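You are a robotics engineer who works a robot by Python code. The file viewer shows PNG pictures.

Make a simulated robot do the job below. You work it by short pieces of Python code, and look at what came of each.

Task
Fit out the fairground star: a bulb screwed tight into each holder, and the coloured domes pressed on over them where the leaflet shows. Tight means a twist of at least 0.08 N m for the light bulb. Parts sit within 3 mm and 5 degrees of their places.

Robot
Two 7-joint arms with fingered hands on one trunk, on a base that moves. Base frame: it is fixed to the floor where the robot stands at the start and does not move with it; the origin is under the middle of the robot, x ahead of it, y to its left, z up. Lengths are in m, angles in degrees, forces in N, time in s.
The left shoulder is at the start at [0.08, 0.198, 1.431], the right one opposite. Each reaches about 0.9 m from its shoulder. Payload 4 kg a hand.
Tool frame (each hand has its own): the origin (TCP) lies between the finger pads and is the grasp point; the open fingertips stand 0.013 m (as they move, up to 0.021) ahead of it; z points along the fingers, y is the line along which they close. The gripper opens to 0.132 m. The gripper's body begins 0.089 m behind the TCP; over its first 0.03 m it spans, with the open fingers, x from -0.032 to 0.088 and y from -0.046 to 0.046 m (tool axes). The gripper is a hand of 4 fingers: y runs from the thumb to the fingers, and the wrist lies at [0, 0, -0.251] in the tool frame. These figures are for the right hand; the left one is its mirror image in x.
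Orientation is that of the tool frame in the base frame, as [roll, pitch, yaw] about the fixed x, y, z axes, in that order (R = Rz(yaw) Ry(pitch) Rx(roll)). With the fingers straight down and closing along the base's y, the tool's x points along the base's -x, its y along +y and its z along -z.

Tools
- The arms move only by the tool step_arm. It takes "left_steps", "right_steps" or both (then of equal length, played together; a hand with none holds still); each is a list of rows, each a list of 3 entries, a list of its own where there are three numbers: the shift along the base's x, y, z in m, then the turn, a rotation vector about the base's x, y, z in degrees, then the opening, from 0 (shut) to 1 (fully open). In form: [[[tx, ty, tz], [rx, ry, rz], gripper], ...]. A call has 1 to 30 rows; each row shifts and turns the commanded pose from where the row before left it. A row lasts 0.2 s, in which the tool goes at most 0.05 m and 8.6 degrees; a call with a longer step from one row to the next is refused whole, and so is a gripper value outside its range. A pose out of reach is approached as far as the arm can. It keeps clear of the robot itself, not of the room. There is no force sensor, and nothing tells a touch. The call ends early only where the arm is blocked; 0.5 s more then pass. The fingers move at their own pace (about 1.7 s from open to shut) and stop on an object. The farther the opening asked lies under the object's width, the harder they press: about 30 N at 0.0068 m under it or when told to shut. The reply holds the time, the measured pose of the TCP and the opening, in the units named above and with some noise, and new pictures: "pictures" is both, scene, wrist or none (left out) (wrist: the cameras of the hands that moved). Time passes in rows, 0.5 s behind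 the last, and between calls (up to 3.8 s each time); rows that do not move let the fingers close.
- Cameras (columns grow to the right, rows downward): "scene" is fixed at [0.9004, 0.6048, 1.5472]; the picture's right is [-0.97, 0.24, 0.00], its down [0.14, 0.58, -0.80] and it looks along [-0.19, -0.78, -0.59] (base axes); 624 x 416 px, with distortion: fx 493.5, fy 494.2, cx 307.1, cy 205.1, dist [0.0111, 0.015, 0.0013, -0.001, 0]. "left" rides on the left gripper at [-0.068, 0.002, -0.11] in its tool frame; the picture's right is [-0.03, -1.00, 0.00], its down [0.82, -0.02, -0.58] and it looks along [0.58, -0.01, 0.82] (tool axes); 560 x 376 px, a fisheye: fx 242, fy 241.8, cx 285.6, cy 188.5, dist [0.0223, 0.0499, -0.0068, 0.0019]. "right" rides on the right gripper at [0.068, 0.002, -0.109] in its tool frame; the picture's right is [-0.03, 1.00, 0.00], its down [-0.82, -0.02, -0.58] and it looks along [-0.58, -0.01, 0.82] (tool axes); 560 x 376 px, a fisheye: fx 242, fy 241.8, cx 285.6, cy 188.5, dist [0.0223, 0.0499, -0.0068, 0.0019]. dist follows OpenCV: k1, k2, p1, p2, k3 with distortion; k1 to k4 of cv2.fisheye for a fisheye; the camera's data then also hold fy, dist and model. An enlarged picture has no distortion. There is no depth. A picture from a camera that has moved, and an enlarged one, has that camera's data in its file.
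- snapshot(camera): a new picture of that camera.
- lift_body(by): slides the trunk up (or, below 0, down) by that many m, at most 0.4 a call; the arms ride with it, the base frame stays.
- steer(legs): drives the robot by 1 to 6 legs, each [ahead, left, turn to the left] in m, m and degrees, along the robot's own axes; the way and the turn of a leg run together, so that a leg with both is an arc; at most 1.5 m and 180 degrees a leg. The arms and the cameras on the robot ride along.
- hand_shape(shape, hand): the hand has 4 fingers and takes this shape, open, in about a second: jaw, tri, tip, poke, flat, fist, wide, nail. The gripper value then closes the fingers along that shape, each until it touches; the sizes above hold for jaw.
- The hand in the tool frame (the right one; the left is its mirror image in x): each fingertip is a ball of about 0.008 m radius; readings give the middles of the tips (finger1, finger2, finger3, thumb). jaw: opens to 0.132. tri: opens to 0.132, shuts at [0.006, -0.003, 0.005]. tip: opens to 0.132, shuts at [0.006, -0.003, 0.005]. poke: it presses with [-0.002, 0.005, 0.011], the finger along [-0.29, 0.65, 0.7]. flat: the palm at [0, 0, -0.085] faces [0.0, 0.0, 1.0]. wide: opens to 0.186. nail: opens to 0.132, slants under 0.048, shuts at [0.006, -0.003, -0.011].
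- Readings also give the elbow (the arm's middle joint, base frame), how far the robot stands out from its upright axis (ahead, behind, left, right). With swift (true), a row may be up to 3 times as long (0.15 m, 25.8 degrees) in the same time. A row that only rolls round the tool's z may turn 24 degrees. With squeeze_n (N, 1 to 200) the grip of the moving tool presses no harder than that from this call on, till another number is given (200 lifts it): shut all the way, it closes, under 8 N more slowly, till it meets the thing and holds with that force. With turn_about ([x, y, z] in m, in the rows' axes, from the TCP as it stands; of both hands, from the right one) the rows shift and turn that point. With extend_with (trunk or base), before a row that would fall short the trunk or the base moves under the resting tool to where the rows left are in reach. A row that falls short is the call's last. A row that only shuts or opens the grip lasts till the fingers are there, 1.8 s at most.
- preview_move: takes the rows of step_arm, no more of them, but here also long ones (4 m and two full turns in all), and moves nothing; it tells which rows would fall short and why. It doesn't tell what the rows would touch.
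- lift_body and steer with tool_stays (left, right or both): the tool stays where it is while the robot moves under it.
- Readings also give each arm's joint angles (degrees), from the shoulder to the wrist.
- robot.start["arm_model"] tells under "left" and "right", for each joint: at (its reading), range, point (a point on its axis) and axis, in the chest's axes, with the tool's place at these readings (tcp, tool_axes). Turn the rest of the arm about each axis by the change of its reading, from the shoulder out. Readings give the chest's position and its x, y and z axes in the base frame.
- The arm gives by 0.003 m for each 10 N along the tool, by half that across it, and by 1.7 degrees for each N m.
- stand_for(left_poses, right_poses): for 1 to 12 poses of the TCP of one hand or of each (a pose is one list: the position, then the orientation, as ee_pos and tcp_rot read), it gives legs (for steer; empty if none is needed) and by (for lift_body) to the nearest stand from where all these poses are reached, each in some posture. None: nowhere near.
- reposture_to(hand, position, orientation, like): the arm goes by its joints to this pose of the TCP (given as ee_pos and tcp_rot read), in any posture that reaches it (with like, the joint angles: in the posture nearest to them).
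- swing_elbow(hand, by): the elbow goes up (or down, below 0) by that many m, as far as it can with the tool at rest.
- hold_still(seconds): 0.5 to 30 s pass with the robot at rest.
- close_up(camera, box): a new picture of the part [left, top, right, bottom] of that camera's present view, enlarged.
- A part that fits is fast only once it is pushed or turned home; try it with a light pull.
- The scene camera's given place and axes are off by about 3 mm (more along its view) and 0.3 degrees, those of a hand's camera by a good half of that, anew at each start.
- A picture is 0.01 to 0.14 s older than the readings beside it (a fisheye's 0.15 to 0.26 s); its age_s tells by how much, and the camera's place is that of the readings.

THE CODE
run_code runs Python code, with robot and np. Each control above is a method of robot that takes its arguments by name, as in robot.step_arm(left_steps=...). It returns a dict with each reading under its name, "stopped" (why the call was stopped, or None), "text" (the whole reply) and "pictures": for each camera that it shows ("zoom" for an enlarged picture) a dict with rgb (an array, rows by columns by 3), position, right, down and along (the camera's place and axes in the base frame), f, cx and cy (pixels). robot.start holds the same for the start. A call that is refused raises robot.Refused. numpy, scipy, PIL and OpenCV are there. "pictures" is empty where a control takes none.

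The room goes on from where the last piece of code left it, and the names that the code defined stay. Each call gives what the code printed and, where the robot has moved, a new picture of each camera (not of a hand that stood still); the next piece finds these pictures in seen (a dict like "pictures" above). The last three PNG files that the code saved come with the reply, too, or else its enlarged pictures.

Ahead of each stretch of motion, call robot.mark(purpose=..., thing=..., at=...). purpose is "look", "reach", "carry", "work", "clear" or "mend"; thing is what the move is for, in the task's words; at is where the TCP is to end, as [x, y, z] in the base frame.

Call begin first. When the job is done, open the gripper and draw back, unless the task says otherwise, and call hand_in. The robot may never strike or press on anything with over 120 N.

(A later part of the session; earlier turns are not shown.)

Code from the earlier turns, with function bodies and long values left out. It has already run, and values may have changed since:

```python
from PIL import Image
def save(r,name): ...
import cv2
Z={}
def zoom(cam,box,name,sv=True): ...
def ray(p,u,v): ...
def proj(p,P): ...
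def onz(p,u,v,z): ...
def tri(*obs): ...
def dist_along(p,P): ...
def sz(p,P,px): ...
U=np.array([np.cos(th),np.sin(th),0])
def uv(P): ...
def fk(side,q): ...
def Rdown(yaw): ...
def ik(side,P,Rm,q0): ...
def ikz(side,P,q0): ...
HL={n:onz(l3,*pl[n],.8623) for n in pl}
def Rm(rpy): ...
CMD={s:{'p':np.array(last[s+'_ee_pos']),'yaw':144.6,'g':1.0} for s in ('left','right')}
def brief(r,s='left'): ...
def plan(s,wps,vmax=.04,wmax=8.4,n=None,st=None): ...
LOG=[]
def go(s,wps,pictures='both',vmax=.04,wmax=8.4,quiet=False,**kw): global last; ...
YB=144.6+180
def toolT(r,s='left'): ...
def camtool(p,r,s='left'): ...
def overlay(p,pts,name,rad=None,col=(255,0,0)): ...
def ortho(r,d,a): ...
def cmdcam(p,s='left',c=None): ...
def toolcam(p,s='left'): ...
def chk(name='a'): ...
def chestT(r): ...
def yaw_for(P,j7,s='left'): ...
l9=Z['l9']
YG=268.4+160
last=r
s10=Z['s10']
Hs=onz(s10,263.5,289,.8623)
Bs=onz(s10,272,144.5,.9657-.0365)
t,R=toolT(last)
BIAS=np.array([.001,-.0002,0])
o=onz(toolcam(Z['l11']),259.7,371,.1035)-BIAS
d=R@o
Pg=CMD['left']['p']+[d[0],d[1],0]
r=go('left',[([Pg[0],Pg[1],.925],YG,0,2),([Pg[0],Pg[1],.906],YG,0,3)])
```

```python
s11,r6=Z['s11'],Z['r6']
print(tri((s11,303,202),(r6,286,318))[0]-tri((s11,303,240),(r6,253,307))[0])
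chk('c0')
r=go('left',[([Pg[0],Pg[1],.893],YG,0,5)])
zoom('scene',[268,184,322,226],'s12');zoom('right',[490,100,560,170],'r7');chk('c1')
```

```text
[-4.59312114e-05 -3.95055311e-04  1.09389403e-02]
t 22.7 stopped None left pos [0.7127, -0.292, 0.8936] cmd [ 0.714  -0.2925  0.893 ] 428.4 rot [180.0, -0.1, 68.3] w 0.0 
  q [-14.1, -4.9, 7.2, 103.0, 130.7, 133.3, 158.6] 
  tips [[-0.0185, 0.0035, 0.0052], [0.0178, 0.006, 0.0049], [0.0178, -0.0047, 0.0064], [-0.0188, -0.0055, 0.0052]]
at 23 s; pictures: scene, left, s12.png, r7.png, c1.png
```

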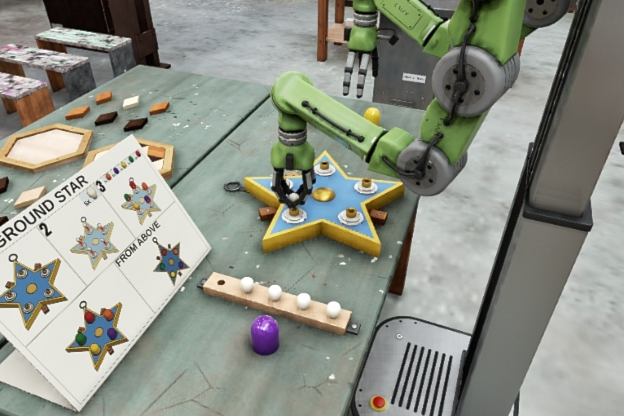

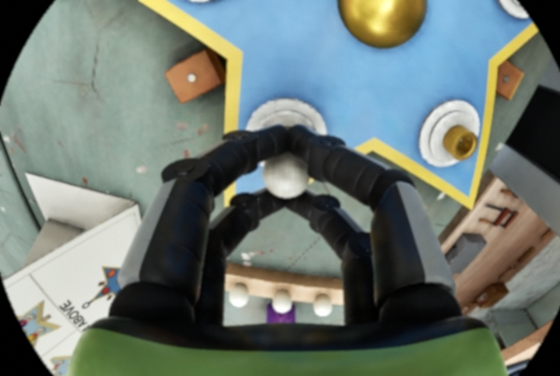

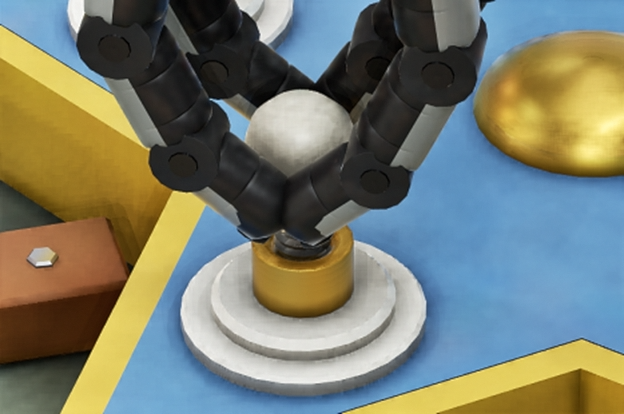

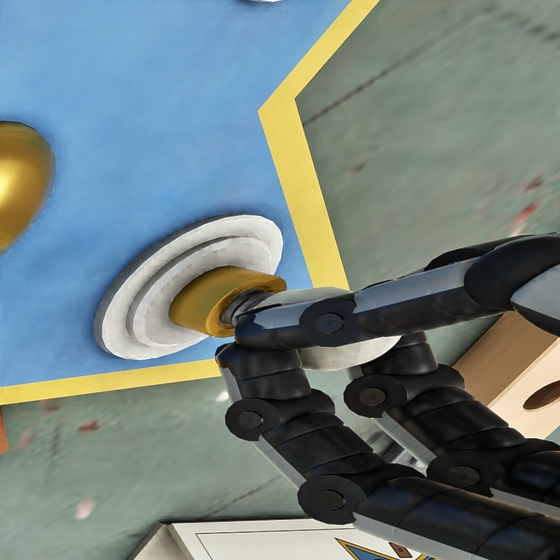

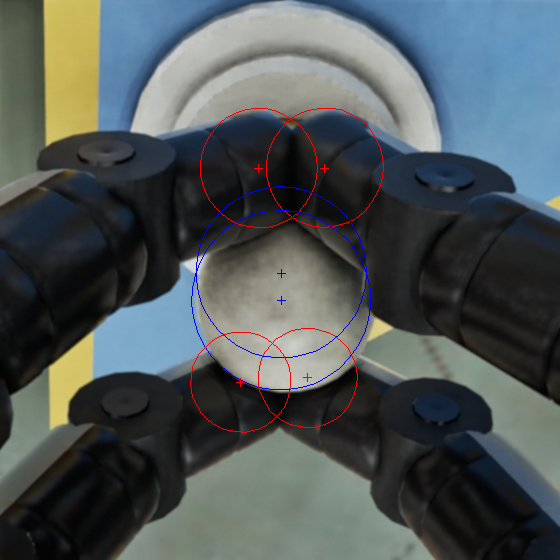

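```python
robot.mark(purpose='work',thing='bulb',at=[Pg[0],Pg[1],.885])
r=go('left',[([Pg[0],Pg[1],.890],YG,0,2)])
zoom('scene',[268,184,322,226],'s13');zoom('right',[490,100,560,170],'r8');chk('c1')
```

```text
t 23.6 stopped None left pos [0.7132, -0.2918, 0.8917] cmd [ 0.714  -0.2925  0.89  ] 428.4 rot [180.0, -0.1, 68.3] w 0.0 
  q [-14.1, -4.8, 7.0, 102.8, 131.1, 132.7, 159.0] 
  tips [[-0.0185, 0.0035, 0.0052], [0.0181, 0.0053, 0.0055], [0.0178, -0.0047, 0.0064], [-0.0188, -0.0055, 0.0052]]
at 24 s; pictures: scene, s13.png, r8.png, c1.png
```

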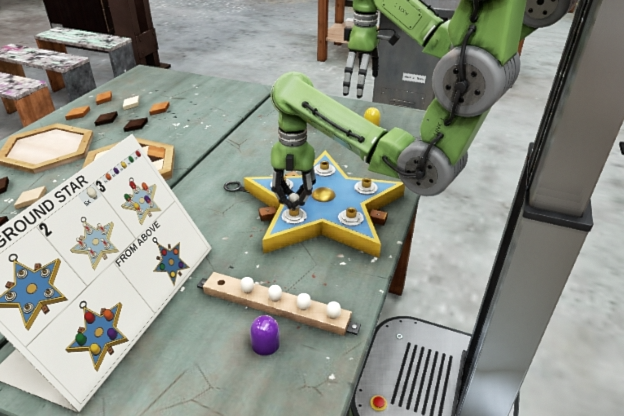

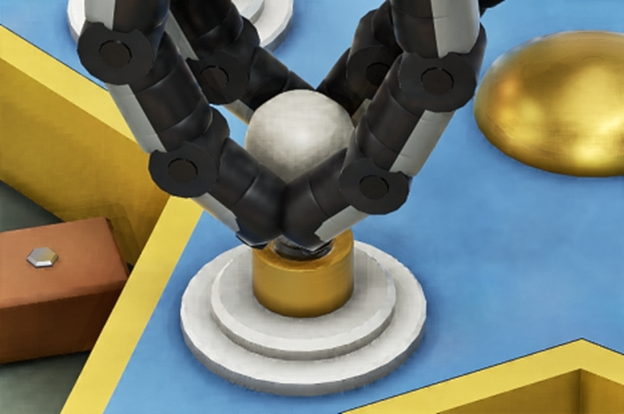

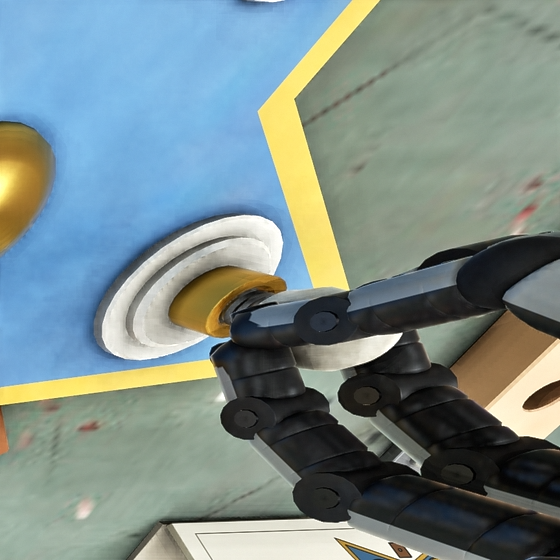

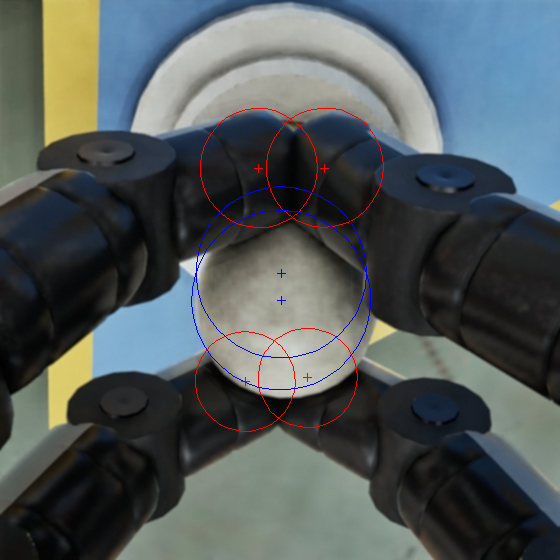

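```python
r=go('left',[([Pg[0],Pg[1],.888],YG-320,0)],wmax=20,swift=True)
zoom('scene',[268,184,322,226],'s14');zoom('right',[490,100,560,170],'r9');chk('c1')
```

```text
t 27.3 stopped None left pos [0.7131, -0.2915, 0.8888] cmd [ 0.714  -0.2925  0.888 ] 108.4 rot [179.9, -0.2, 108.3] w 0.0 
  q [-14.1, -20.3, 37.8, 81.9, 136.8, 123.6, -155.2] 
  tips [[-0.0185, 0.0035, 0.0052], [0.018, 0.0054, 0.005], [0.018, -0.0043, 0.0052], [-0.0188, -0.0055, 0.0052]]
at 27 s; pictures: scene, left, s14.png, r9.png, c1.png
```

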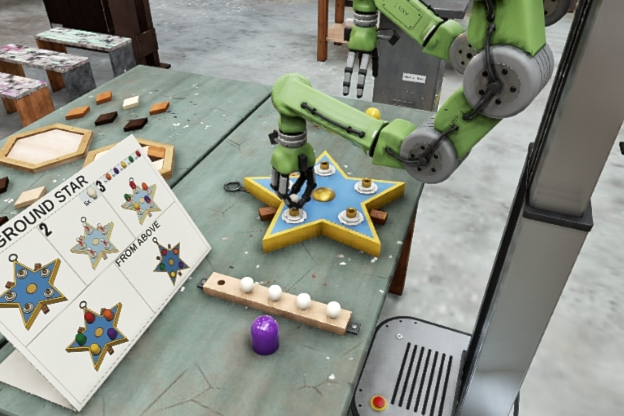

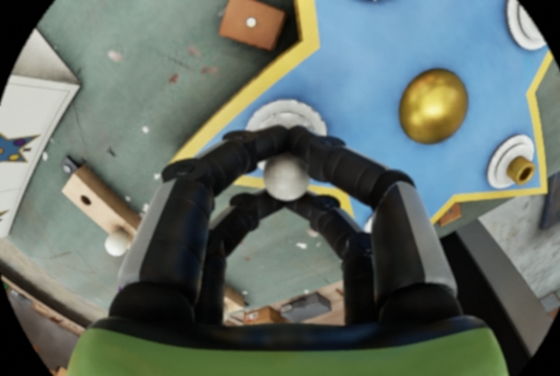

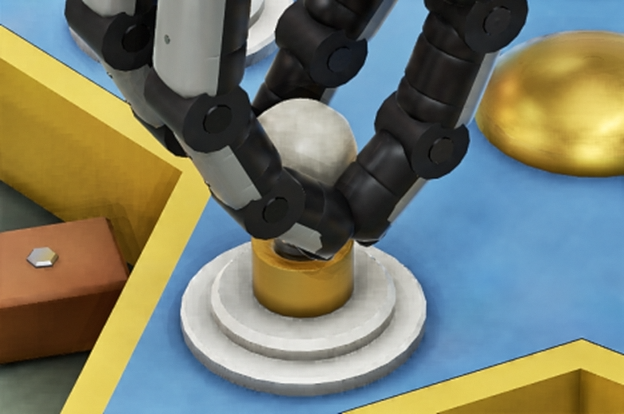

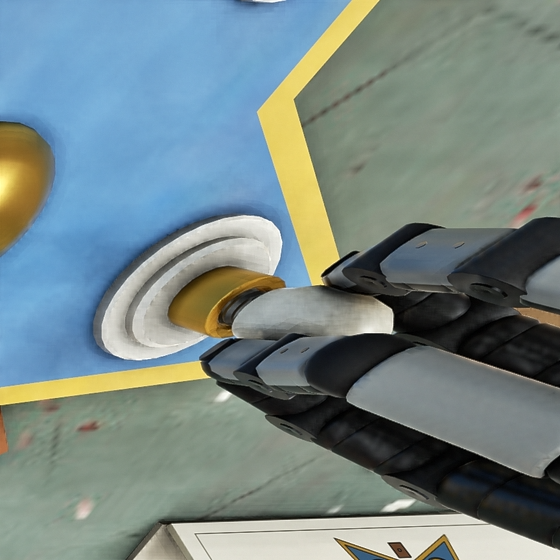

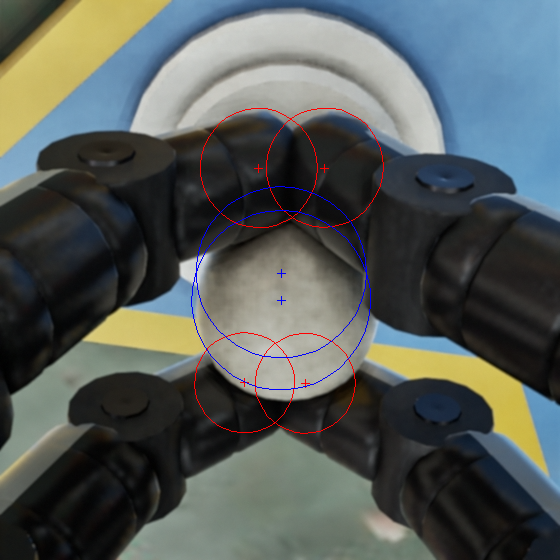

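```python
def grip_rows(g,n=1): return [[[0,0,0],[0,0,0],float(g)] for _ in range(n)]
def play(s,rows,c,pictures='both',quiet=False,**kw):
    global last
    for i in range(0,len(rows),30):
        r=robot.step_arm(**{s+'_steps':rows[i:i+30]},pictures=pictures if i+30>=len(rows) else 'none',**kw)
        last=r;LOG.append(r)
        if r['stopped']: print('STOPPED',r['text']);break
    CMD[s]=c
    if not quiet: brief(r,s)
    return r
def rewind(ang,dz=0,g=.16,sq=30,pictures='none',quiet=True):
    c=dict(CMD['left']);c['g']=g
    rows,c=plan('left',[(c['p']+[0,0,dz],c['yaw']+ang,g)],wmax=23.5,st=c)
    c['g']=0.
    return play('left',grip_rows(g)+rows+grip_rows(0),c,pictures=pictures,quiet=quiet,swift=True,squeeze_n=sq)
def stroke(ang,dz,**kw):
    c=CMD['left'];return go('left',[(c['p']+[0,0,dz],c['yaw']-ang,0)],wmax=20,swift=True,**kw)
rewind(316,dz=-.001,quiet=False)
r=stroke(320,-.0025)
zoom('scene',[268,184,322,226],'s15');zoom('right',[490,100,560,170],'r10');chk('c1')
```

```text
t 32.3 stopped None left pos [0.7143, -0.2917, 0.8866] cmd [ 0.714  -0.2925  0.887 ] 424.4 rot [-179.8, -0.2, 64.3] w 0.0 
  q [-14.0, -6.0, 9.6, 100.3, 132.2, 131.1, 156.0] 
  tips [[-0.018, 0.0049, 0.0045], [0.0182, 0.0049, 0.0035], [0.018, -0.0043, 0.0052], [-0.0191, -0.0042, 0.0048]]
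t 36.0 stopped None left pos [0.7121, -0.2911, 0.8839] cmd [ 0.714  -0.2925  0.8845] 104.4 rot [-180.0, 0.1, 104.0] w 0.0 
  q [-13.8, -21.7, 40.2, 79.5, 138.6, 121.1, -158.2] 
  tips [[-0.018, 0.0049, 0.0045], [0.018, 0.0054, 0.0034], [0.0183, -0.0041, 0.0052], [-0.0186, -0.0036, 0.0034]]
at 36 s; pictures: scene, left, s15.png, r10.png, c1.png
```

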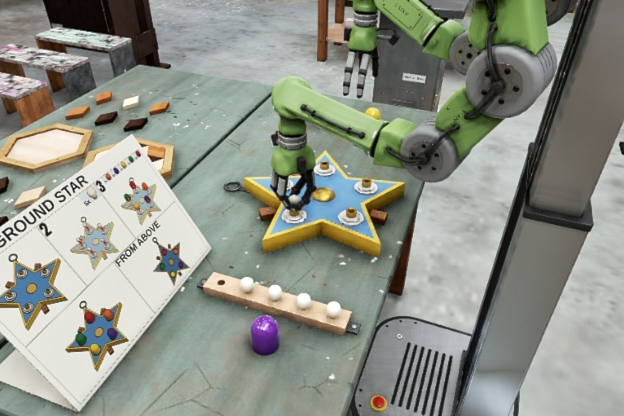

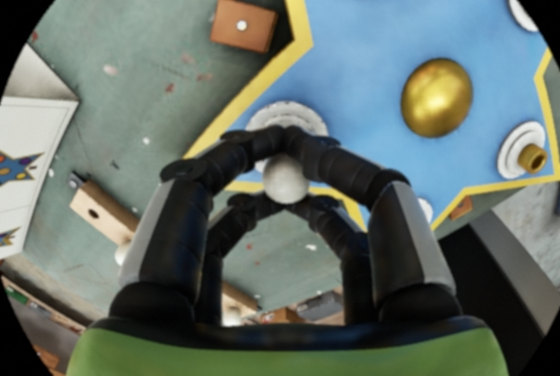

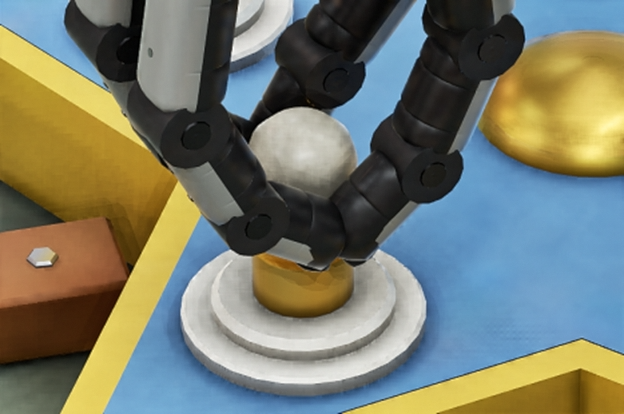

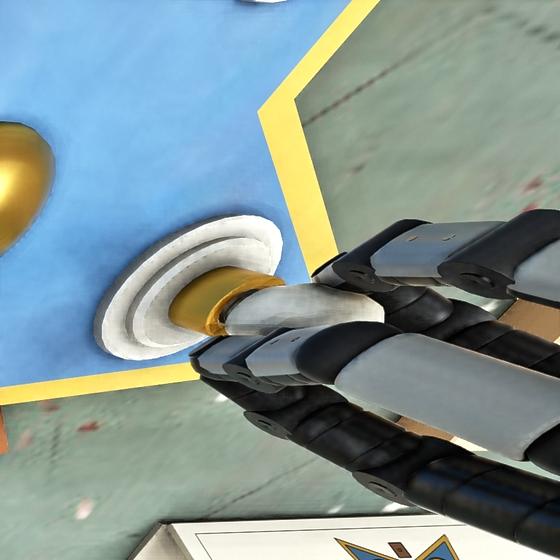

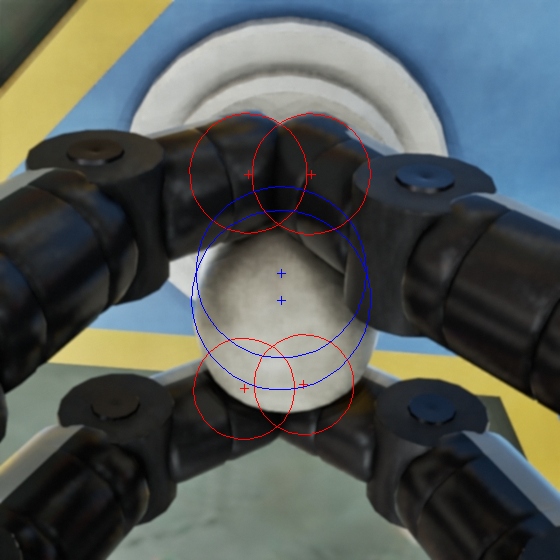

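```python
from scipy.ndimage import gaussian_filter1d
def topedge(p,u,v0,v1,hw=5):
    a=p['rgb'][v0:v1,int(u)-hw:int(u)+hw+1,0].astype(float).mean(1)
    g=np.gradient(gaussian_filter1d(a,1.0));i=int(np.argmax(g))
    w=g[i-2:i+3].clip(0);return v0+(w*np.arange(i-2,i+3)).sum()/w.sum()
for k,v in (('s11',40),('s12',89),('s13',89),('s14',98),('s15',107)): print(k,topedge(Z[k],301,v-9,v+9))
rewind(320,dz=.0005,sq=12,quiet=False)
r=stroke(160,-.001)
zoom('scene',[268,184,322,226],'s16');zoom('right',[490,100,560,170],'r11');chk('c1');print(topedge(Z['s16'],303,100,122))
```

```text
s11 40.1120106159441
s12 89.08428510708352
s13 89.18165805348757
s14 97.91250163749143
s15 106.75089032929665
t 40.9 stopped None left pos [0.7121, -0.2915, 0.8838] cmd [ 0.714  -0.2925  0.885 ] 424.4 rot [-179.9, -0.1, 64.3] w 0.0 
  q [-13.9, -7.0, 11.1, 99.8, 132.3, 131.1, 156.0] 
  tips [[-0.0185, 0.0056, 0.0047], [0.018, 0.0051, 0.0042], [0.018, -0.0063, 0.0045], [-0.0192, -0.0058, 0.0049]]
t 43.0 stopped None left pos [0.7123, -0.2913, 0.8826] cmd [ 0.714  -0.2925  0.884 ] 264.4 rot [179.9, -0.1, -95.8] w 0.0 
  q [-13.8, -14.3, 25.4, 90.6, 134.9, 127.2, -1.7] 
  tips [[-0.0185, 0.0056, 0.0047], [0.0179, 0.0052, 0.0055], [0.0181, -0.0047, 0.0048], [-0.0191, -0.004, 0.0054]]
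110.98600209221487
at 43 s; pictures: scene, left, s16.png, r11.png, c1.png
```

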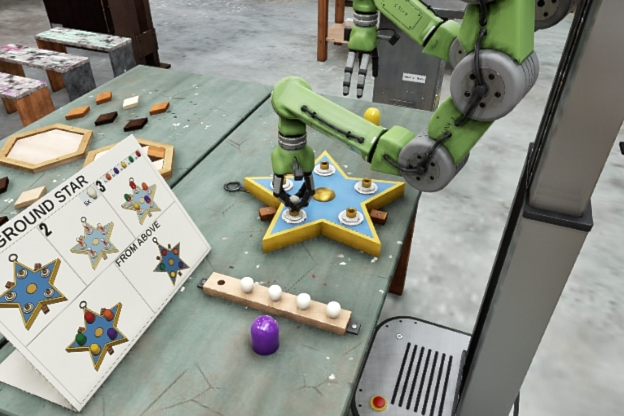

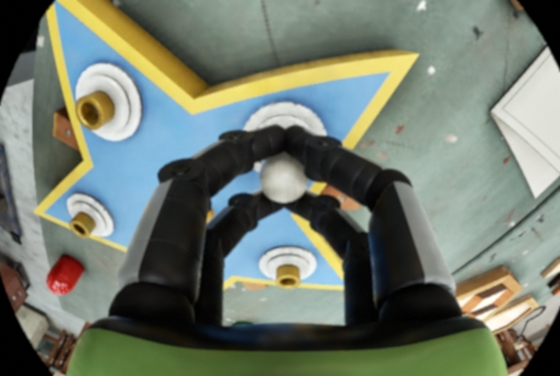

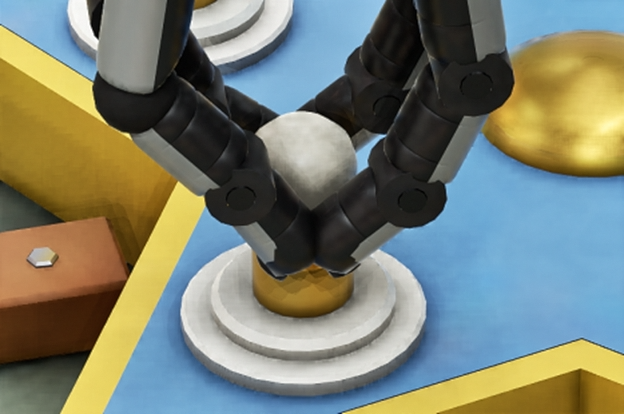

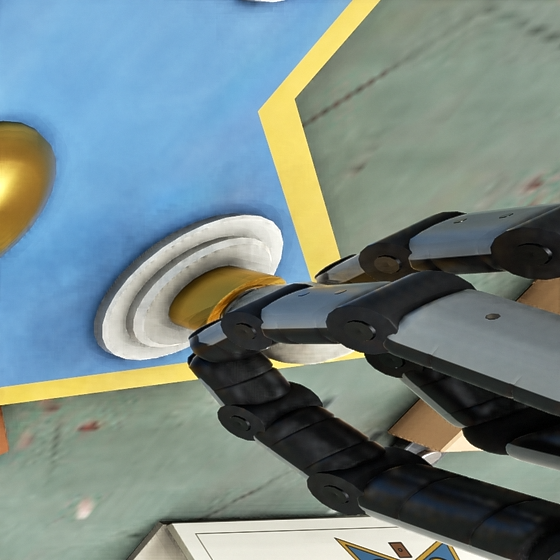

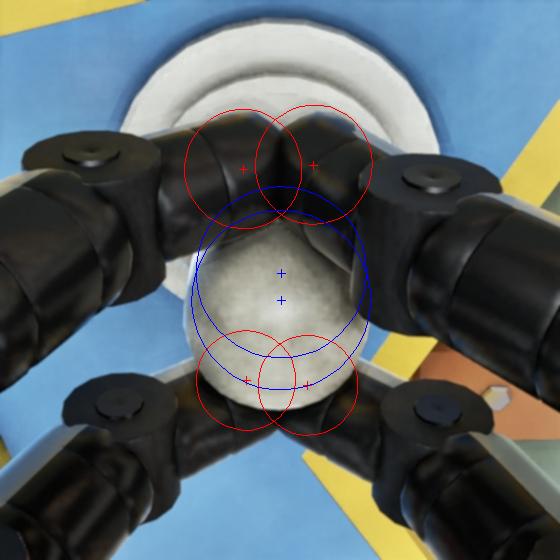

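```python
r=stroke(160,0.0)
zoom('scene',[268,184,322,226],'s17');zoom('right',[490,100,560,170],'r12');chk('c1');print(topedge(Z['s17'],303,102,125))
```

```text
t 44.9 stopped None left pos [0.7118, -0.2913, 0.8821] cmd [ 0.714  -0.2925  0.884 ] 104.4 rot [-179.9, -0.5, 104.3] w 0.0 
  q [-14.1, -22.8, 42.9, 77.7, 138.0, 121.7, -158.0] 
  tips [[-0.0185, 0.0056, 0.0047], [0.0179, 0.0052, 0.0055], [0.018, -0.0058, 0.0043], [-0.019, -0.0051, 0.0051]]
115.19927983643626
at 45 s; pictures: scene, left, s17.png, r12.png, c1.png
```

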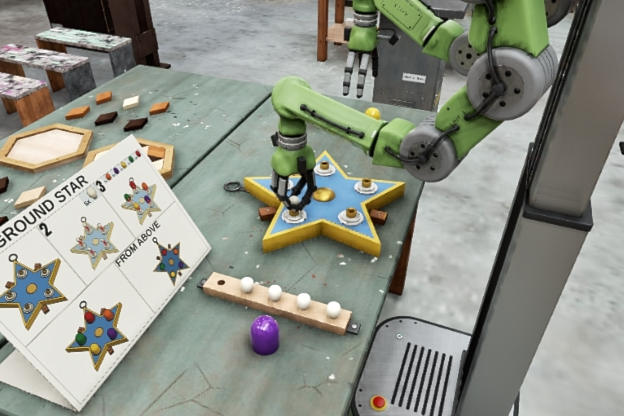

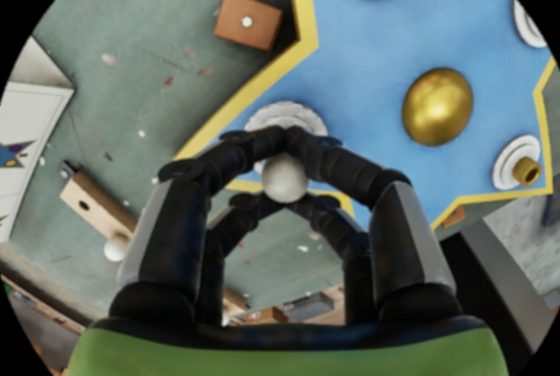

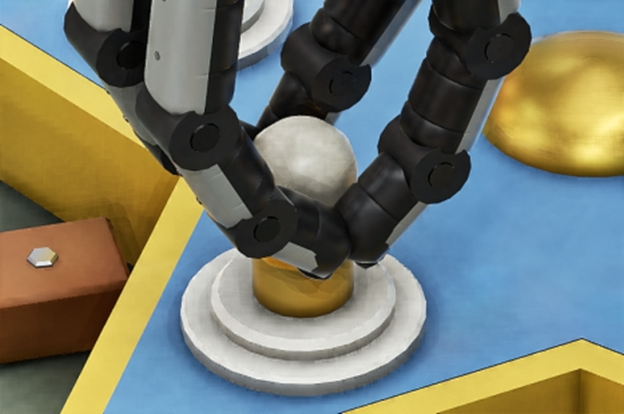

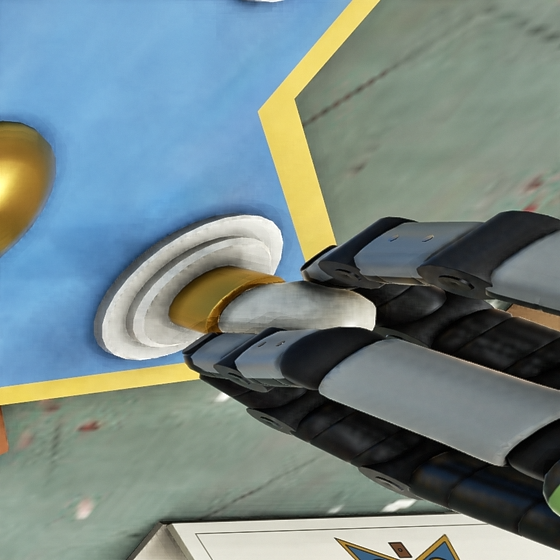

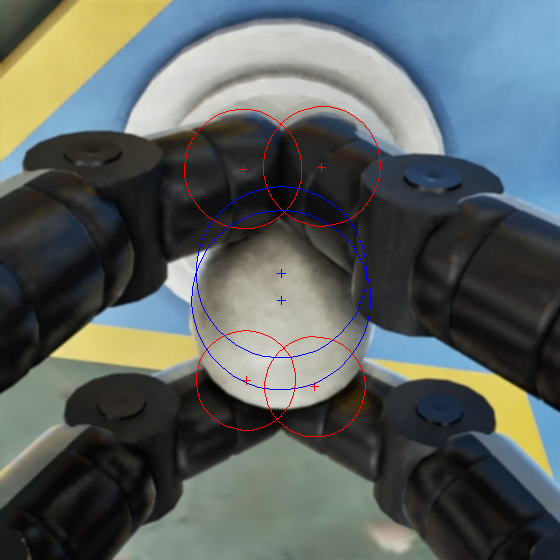

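```python
rewind(320,dz=0,sq=12,quiet=False)
r=stroke(160,-.001)
zoom('scene',[268,184,322,226],'s18');zoom('right',[490,100,560,170],'r13');chk('c1');print(topedge(Z['s18'],303,106,128))
```

```text
t 50.0 stopped None left pos [0.7122, -0.2913, 0.8827] cmd [ 0.714  -0.2925  0.884 ] 424.4 rot [-179.7, 0.2, 64.3] w 0.0 
  q [-13.8, -7.6, 12.3, 99.0, 132.9, 130.5, 156.4] 
  tips [[-0.0178, 0.0049, 0.0049], [0.0179, 0.0052, 0.0055], [0.018, -0.0058, 0.0043], [-0.0186, -0.0065, 0.0047]]
t 52.2 stopped None left pos [0.7127, -0.2914, 0.8822] cmd [ 0.714  -0.2925  0.883 ] 264.4 rot [180.0, 0.0, -95.6] w 0.0 
  q [-14.0, -14.9, 26.6, 89.8, 135.1, 126.7, -1.0] 
  tips [[-0.0178, 0.0056, 0.0062], [0.0179, 0.0052, 0.0055], [0.0178, -0.0051, 0.0059], [-0.0182, -0.0061, 0.0047]]
118.39489455241845
at 52 s; pictures: scene, left, s18.png, r13.png, c1.png
```

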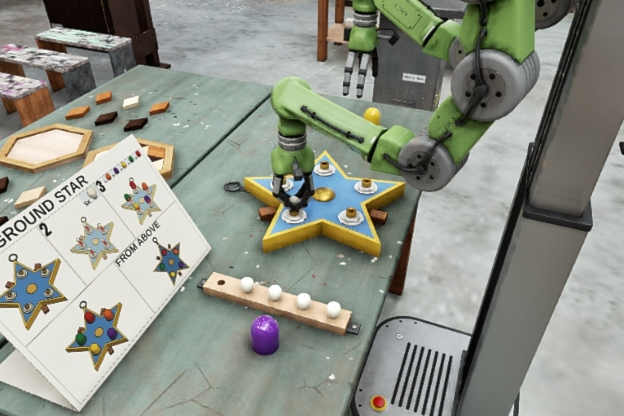

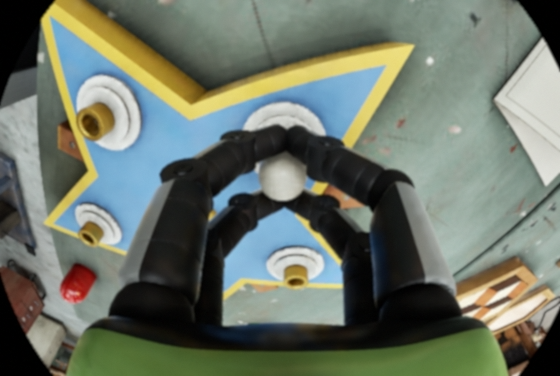

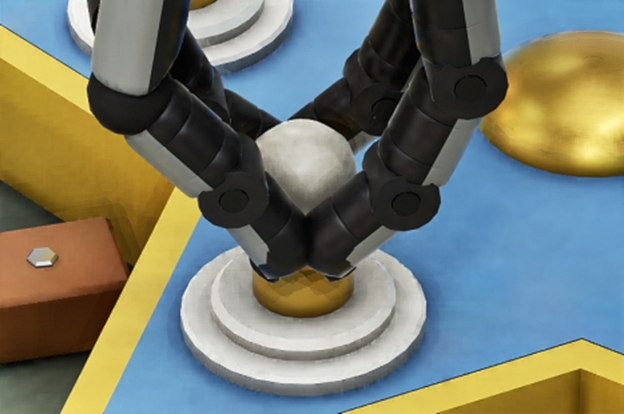

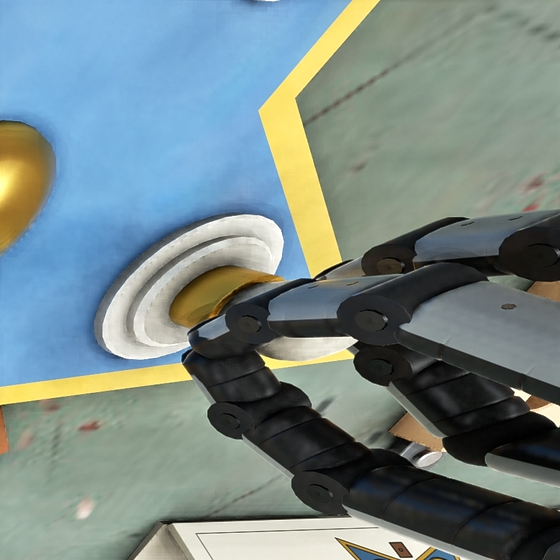

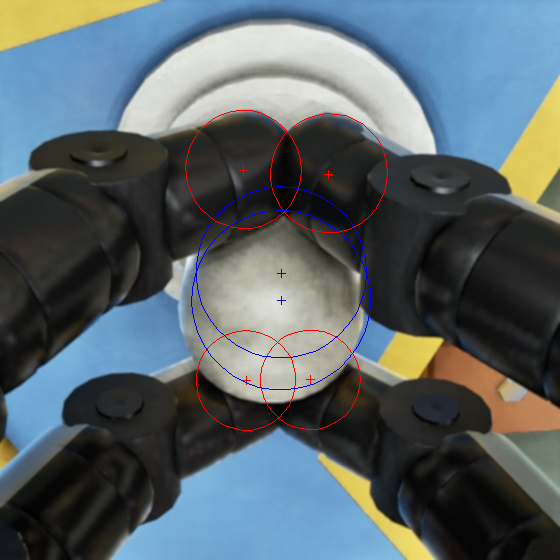

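```python
BX=[[40,270,110,340],[450,270,520,340],[55,60,135,140],[360,20,440,100]]
def shots(): return [robot.close_up(camera='left',box=b)['pictures']['zoom'] for b in BX]
def motion(A,Bs,plane=.839):
    from numpy.linalg import norm
    P=[];Q=[];D=[]
    for k,(a,b) in enumerate(zip(A,Bs)):
        ga=cv2.cvtColor(a['rgb'],cv2.COLOR_RGB2GRAY);gb=cv2.cvtColor(b['rgb'],cv2.COLOR_RGB2GRAY)
        f=cv2.goodFeaturesToTrack(ga,80,.03,15)
        if f is None: continue
        g,st,er=cv2.calcOpticalFlowPyrLK(ga,gb,f,None,winSize=(41,41),maxLevel=3)
        ta=toolcam(a);ws=[]
        for x,y,s_ in zip(f[:,0],g[:,0],st[:,0]):
            if s_:
                d0=ray(ta,*x)[1];d1=ray(ta,*y)[1]
                ws.append([np.degrees(np.arctan2(d1[1],d1[0])-np.arctan2(d0[1],d0[0])),np.degrees(np.arccos(d1[2])-np.arccos(d0[2])),np.degrees(np.arccos(d0[2]))])
        print(k,len(ws),'d azimuth, d polar, polar',np.median(ws,0).round(3))
r=robot.hold_still(seconds=.5);last=r;brief(r)
A=shots();Image.fromarray(np.hstack([a['rgb'] for a in A])).resize((1400,350)).save('a.png');chk('c1')
zoom('scene',[268,184,322,226],'s19',False);print(topedge(Z['s19'],303,106,128))
```

```text
t 52.7 stopped None left pos [0.7121, -0.2921, 0.8837] cmd [ 0.714  -0.2925  0.883 ] 264.4 rot [180.0, 0.1, -95.5] w 0.0 
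  q [-14.0, -14.9, 26.5, 89.8, 135.1, 126.7, -0.9] 
  tips [[-0.0181, 0.0049, 0.0046], [0.0171, 0.0059, 0.0047], [0.0178, -0.0051, 0.0059], [-0.0185, -0.0058, 0.0044]]
118.62018762647345
at 53 s; pictures: scene, a.png, c1.png
```

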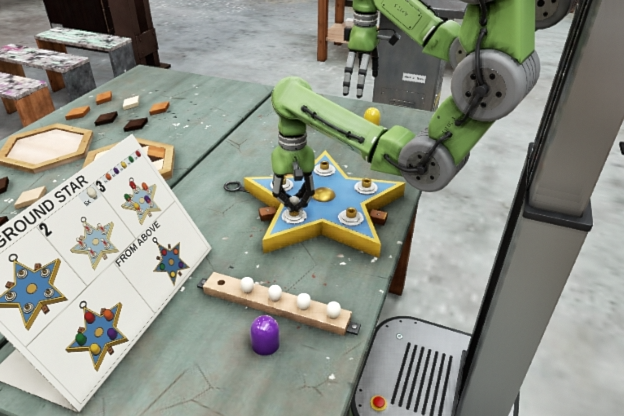

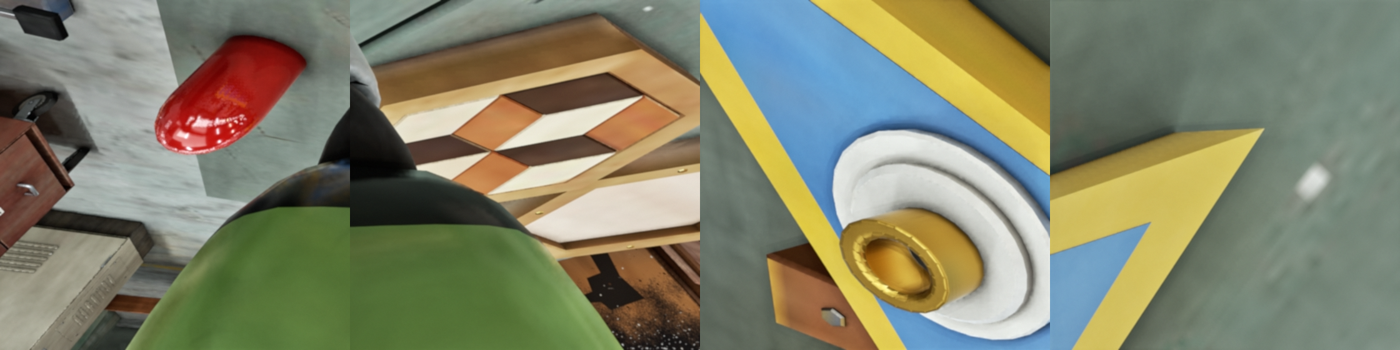

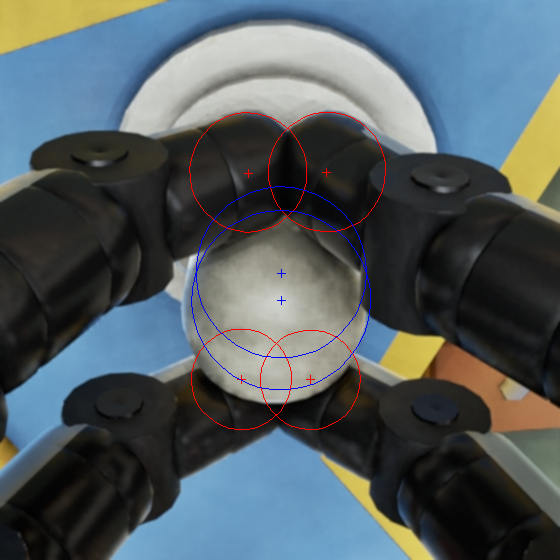

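```python
c=dict(CMD['left']);c['g']=.16
r=play('left',grip_rows(.16,2),c)
Bs=shots();motion(A,Bs)
zoom('scene',[268,184,322,226],'s20');print(topedge(Z['s20'],303,106,128));zoom('right',[490,100,560,170],'r14')
```

```text
t 53.9 stopped None left pos [0.7122, -0.2917, 0.8833] cmd [ 0.714  -0.2925  0.883 ] 264.4 rot [179.9, 0.1, -95.5] w 0.0201 
  q [-13.9, -14.8, 26.5, 89.7, 135.1, 126.6, -1.0] 
  tips [[-0.0177, 0.0197, 0.0061], [0.0178, 0.0196, 0.0045], [0.0182, -0.0185, 0.0045], [-0.0185, -0.0183, 0.0058]]
0 78 d azimuth, d polar, polar [-1.9000e-02 -3.0000e-03  7.7381e+01]
1 79 d azimuth, d polar, polar [1.5000e-02 4.7000e-02 7.9994e+01]
2 51 d azimuth, d polar, polar [-0.222  0.076 46.04 ]
3 5 d azimuth, d polar, polar [ 0.4    0.084 22.705]
118.60035600514368
at 54 s; pictures: scene, left, s20.png, r14.png
```

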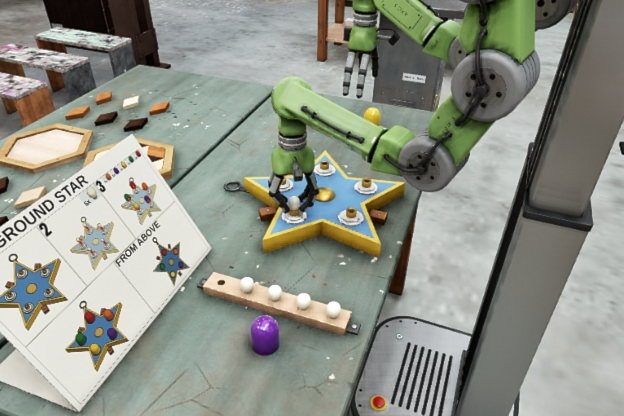

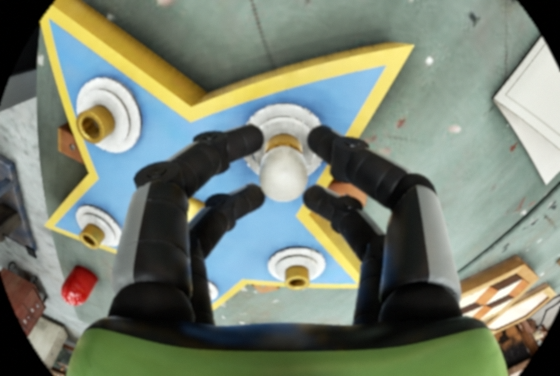

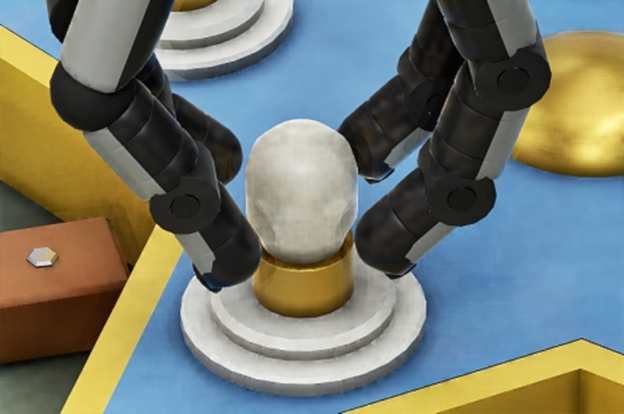

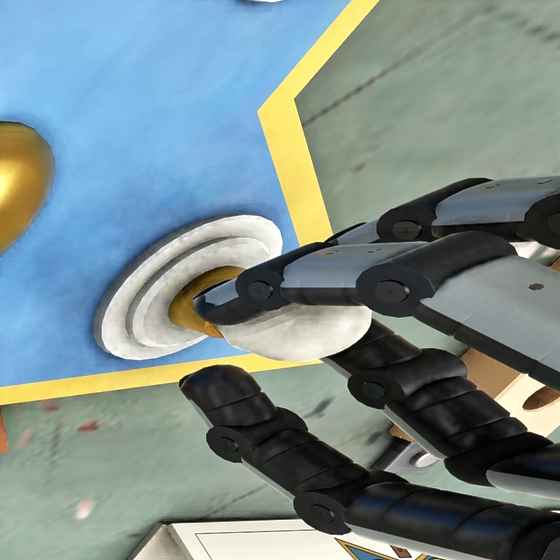

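```python
def ex(y): return np.array([np.cos(np.radians(y)),np.sin(np.radians(y)),0])
Cg=np.array([.7133,-.2925,.883])
c=dict(CMD['left']);c['g']=.29
rows,c=plan('left',[(Cg+.018*ex(c['yaw']),c['yaw'],.29,2)],st=c);c['g']=0.
r=play('left',grip_rows(.29)+rows+grip_rows(.29)+grip_rows(0,2),c,squeeze_n=14)
zoom('left',[215,70,355,210],'p0');zoom('scene',[268,184,322,226],'s21');print(topedge(Z['s21'],303,106,128))
```

```text
t 56.8 stopped None left pos [0.7097, -0.3093, 0.8821] cmd [ 0.7115 -0.3104  0.883 ] 264.4 rot [180.0, 0.1, -95.5] w 0.0157 
  q [-16.2, -12.5, 25.9, 87.8, 135.2, 126.5, 1.4] 
  tips [[-0.0179, 0.0197, 0.0065], [0.0176, 0.0093, 0.0047], [0.0185, -0.0088, 0.0053], [-0.0177, -0.019, 0.0046]]
118.37132167627406
at 57 s; pictures: scene, left, p0.png, s21.png
```

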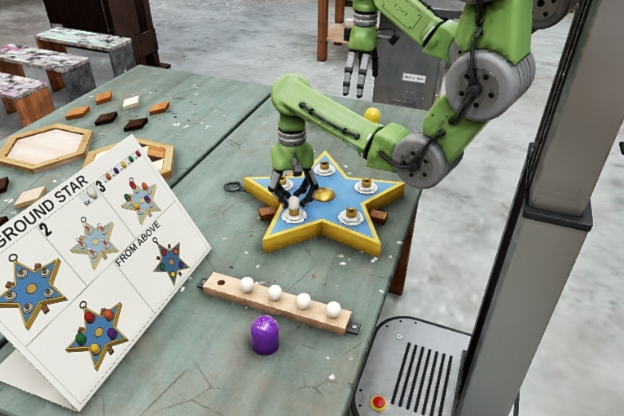

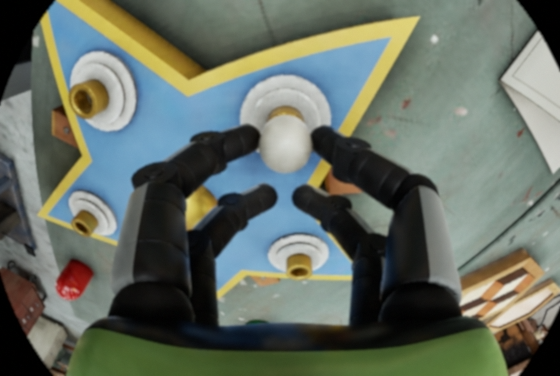

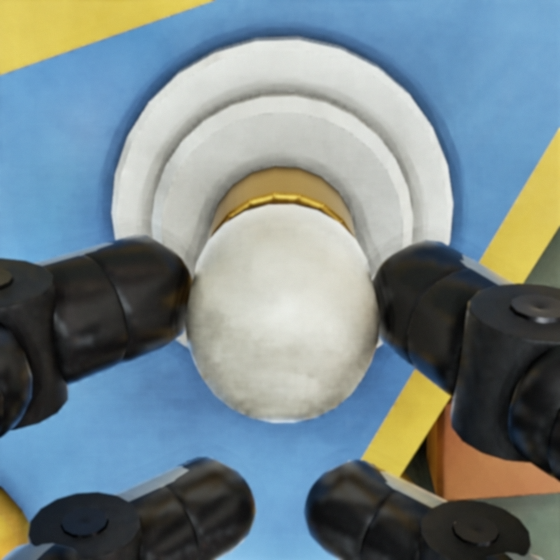

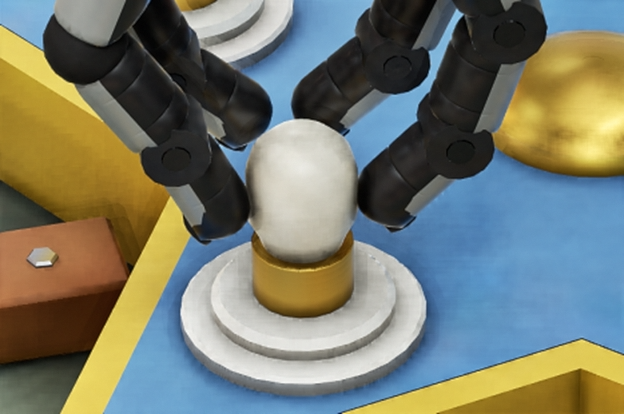

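```python
zoom('left',[250,110,320,180],'p1',False)
def arc(C,ang,n,off=.018):
    y0=CMD['left']['yaw'];return [(C+off*ex(y0-ang*(i+1)/n),y0-ang*(i+1)/n,0) for i in range(n)]
r=go('left',arc(Cg,48,6))
zoom('left',[215,70,355,210],'p2');zoom('scene',[268,184,322,226],'s22');print(topedge(Z['s22'],303,106,128))
```

```text
t 58.5 stopped None left pos [0.6998, -0.3011, 0.8818] cmd [ 0.6988 -0.3032  0.883 ] 216.4 rot [179.7, -0.3, -143.3] w 0.0138 
  q [-16.8, -17.4, 31.3, 86.6, 136.1, 125.5, -45.1] 
  tips [[-0.0181, 0.0173, 0.005], [0.0183, 0.0049, 0.0038], [0.0178, -0.0046, 0.0045], [-0.0187, -0.0166, 0.0052]]
118.81102714026639
at 58 s; pictures: scene, left, p2.png, s22.png
```

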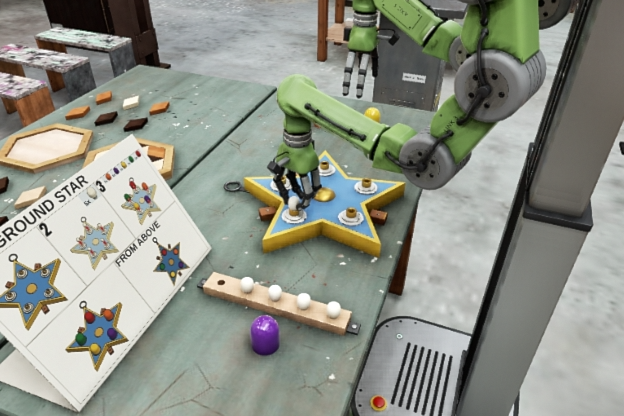

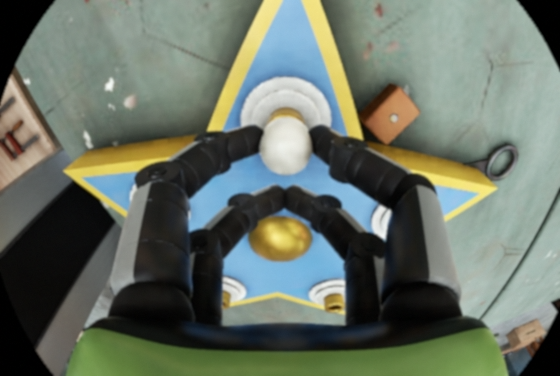

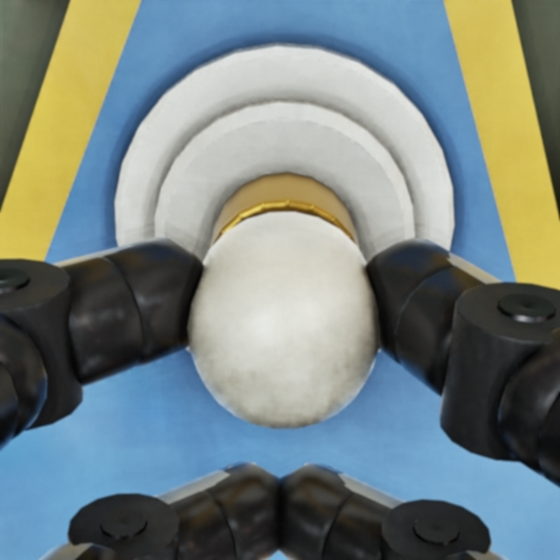

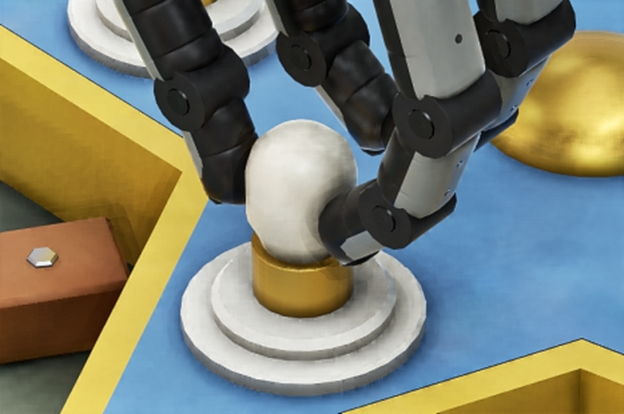

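```python
def crop(k,box,lo=120,hi=235,sc=4):
    a=Z[k]['rgb'][box[1]:box[3],box[0]:box[2]].astype(float).mean(2)
    a=((a-lo)/(hi-lo)*255).clip(0,255).astype(np.uint8);return cv2.resize(a,None,fx=sc,fy=sc,interpolation=cv2.INTER_CUBIC)
bx=(240,110,365,275)
Image.fromarray(np.hstack([crop(k,bx) for k in ('s20','s21','s22')])).save('a.png')
for k in ('s18','s19','s20','s21','s22'):
    print(k,[round(topedge(Z[k],u,106,135,2),2) for u in range(280,326,5)])
r=robot.hold_still(seconds=.5);last=r;brief(r)
zoom('left',[250,110,320,180],'p3',False)
Image.fromarray(np.hstack([crop(k,(0,0,560,560),130,240,1) for k in ('p1','p3')])).save('b.png')
```

```text
s18 [np.float64(123.41), np.float64(120.92), np.float64(119.87), np.float64(118.81), np.float64(118.31), np.float64(118.66), np.float64(119.13), np.float64(120.2), np.float64(122.05), np.float64(124.27)]
s19 [np.float64(123.35), np.float64(120.8), np.float64(119.89), np.float64(118.87), np.float64(118.34), np.float64(118.67), np.float64(119.14), np.float64(120.27), np.float64(122.07), np.float64(124.26)]
s20 [np.float64(122.94), np.float64(120.85), np.float64(119.55), np.float64(118.77), np.float64(118.29), np.float64(118.66), np.float64(119.12), np.float64(120.17), np.float64(122.03), np.float64(124.69)]
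s21 [np.float64(122.92), np.float64(120.85), np.float64(119.61), np.float64(118.71), np.float64(118.27), np.float64(118.68), np.float64(119.16), np.float64(120.25), np.float64(122.02), np.float64(124.26)]
s22 [np.float64(123.15), np.float64(121.11), np.float64(119.86), np.float64(119.15), np.float64(118.66), np.float64(118.9), np.float64(119.35), np.float64(120.56), np.float64(122.26), np.float64(124.86)]
t 59.0 stopped None left pos [0.6997, -0.3011, 0.8819] cmd [ 0.6988 -0.3032  0.883 ] 216.4 rot [179.7, -0.3, -143.3] w 0.0137 
  q [-16.8, -17.4, 31.3, 86.6, 136.1, 125.5, -45.2] 
  tips [[-0.0181, 0.0173, 0.005], [0.0183, 0.0049, 0.0038], [0.0178, -0.0046, 0.0045], [-0.0187, -0.0166, 0.0052]]
at 59 s; pictures: scene, a.png, b.png
```

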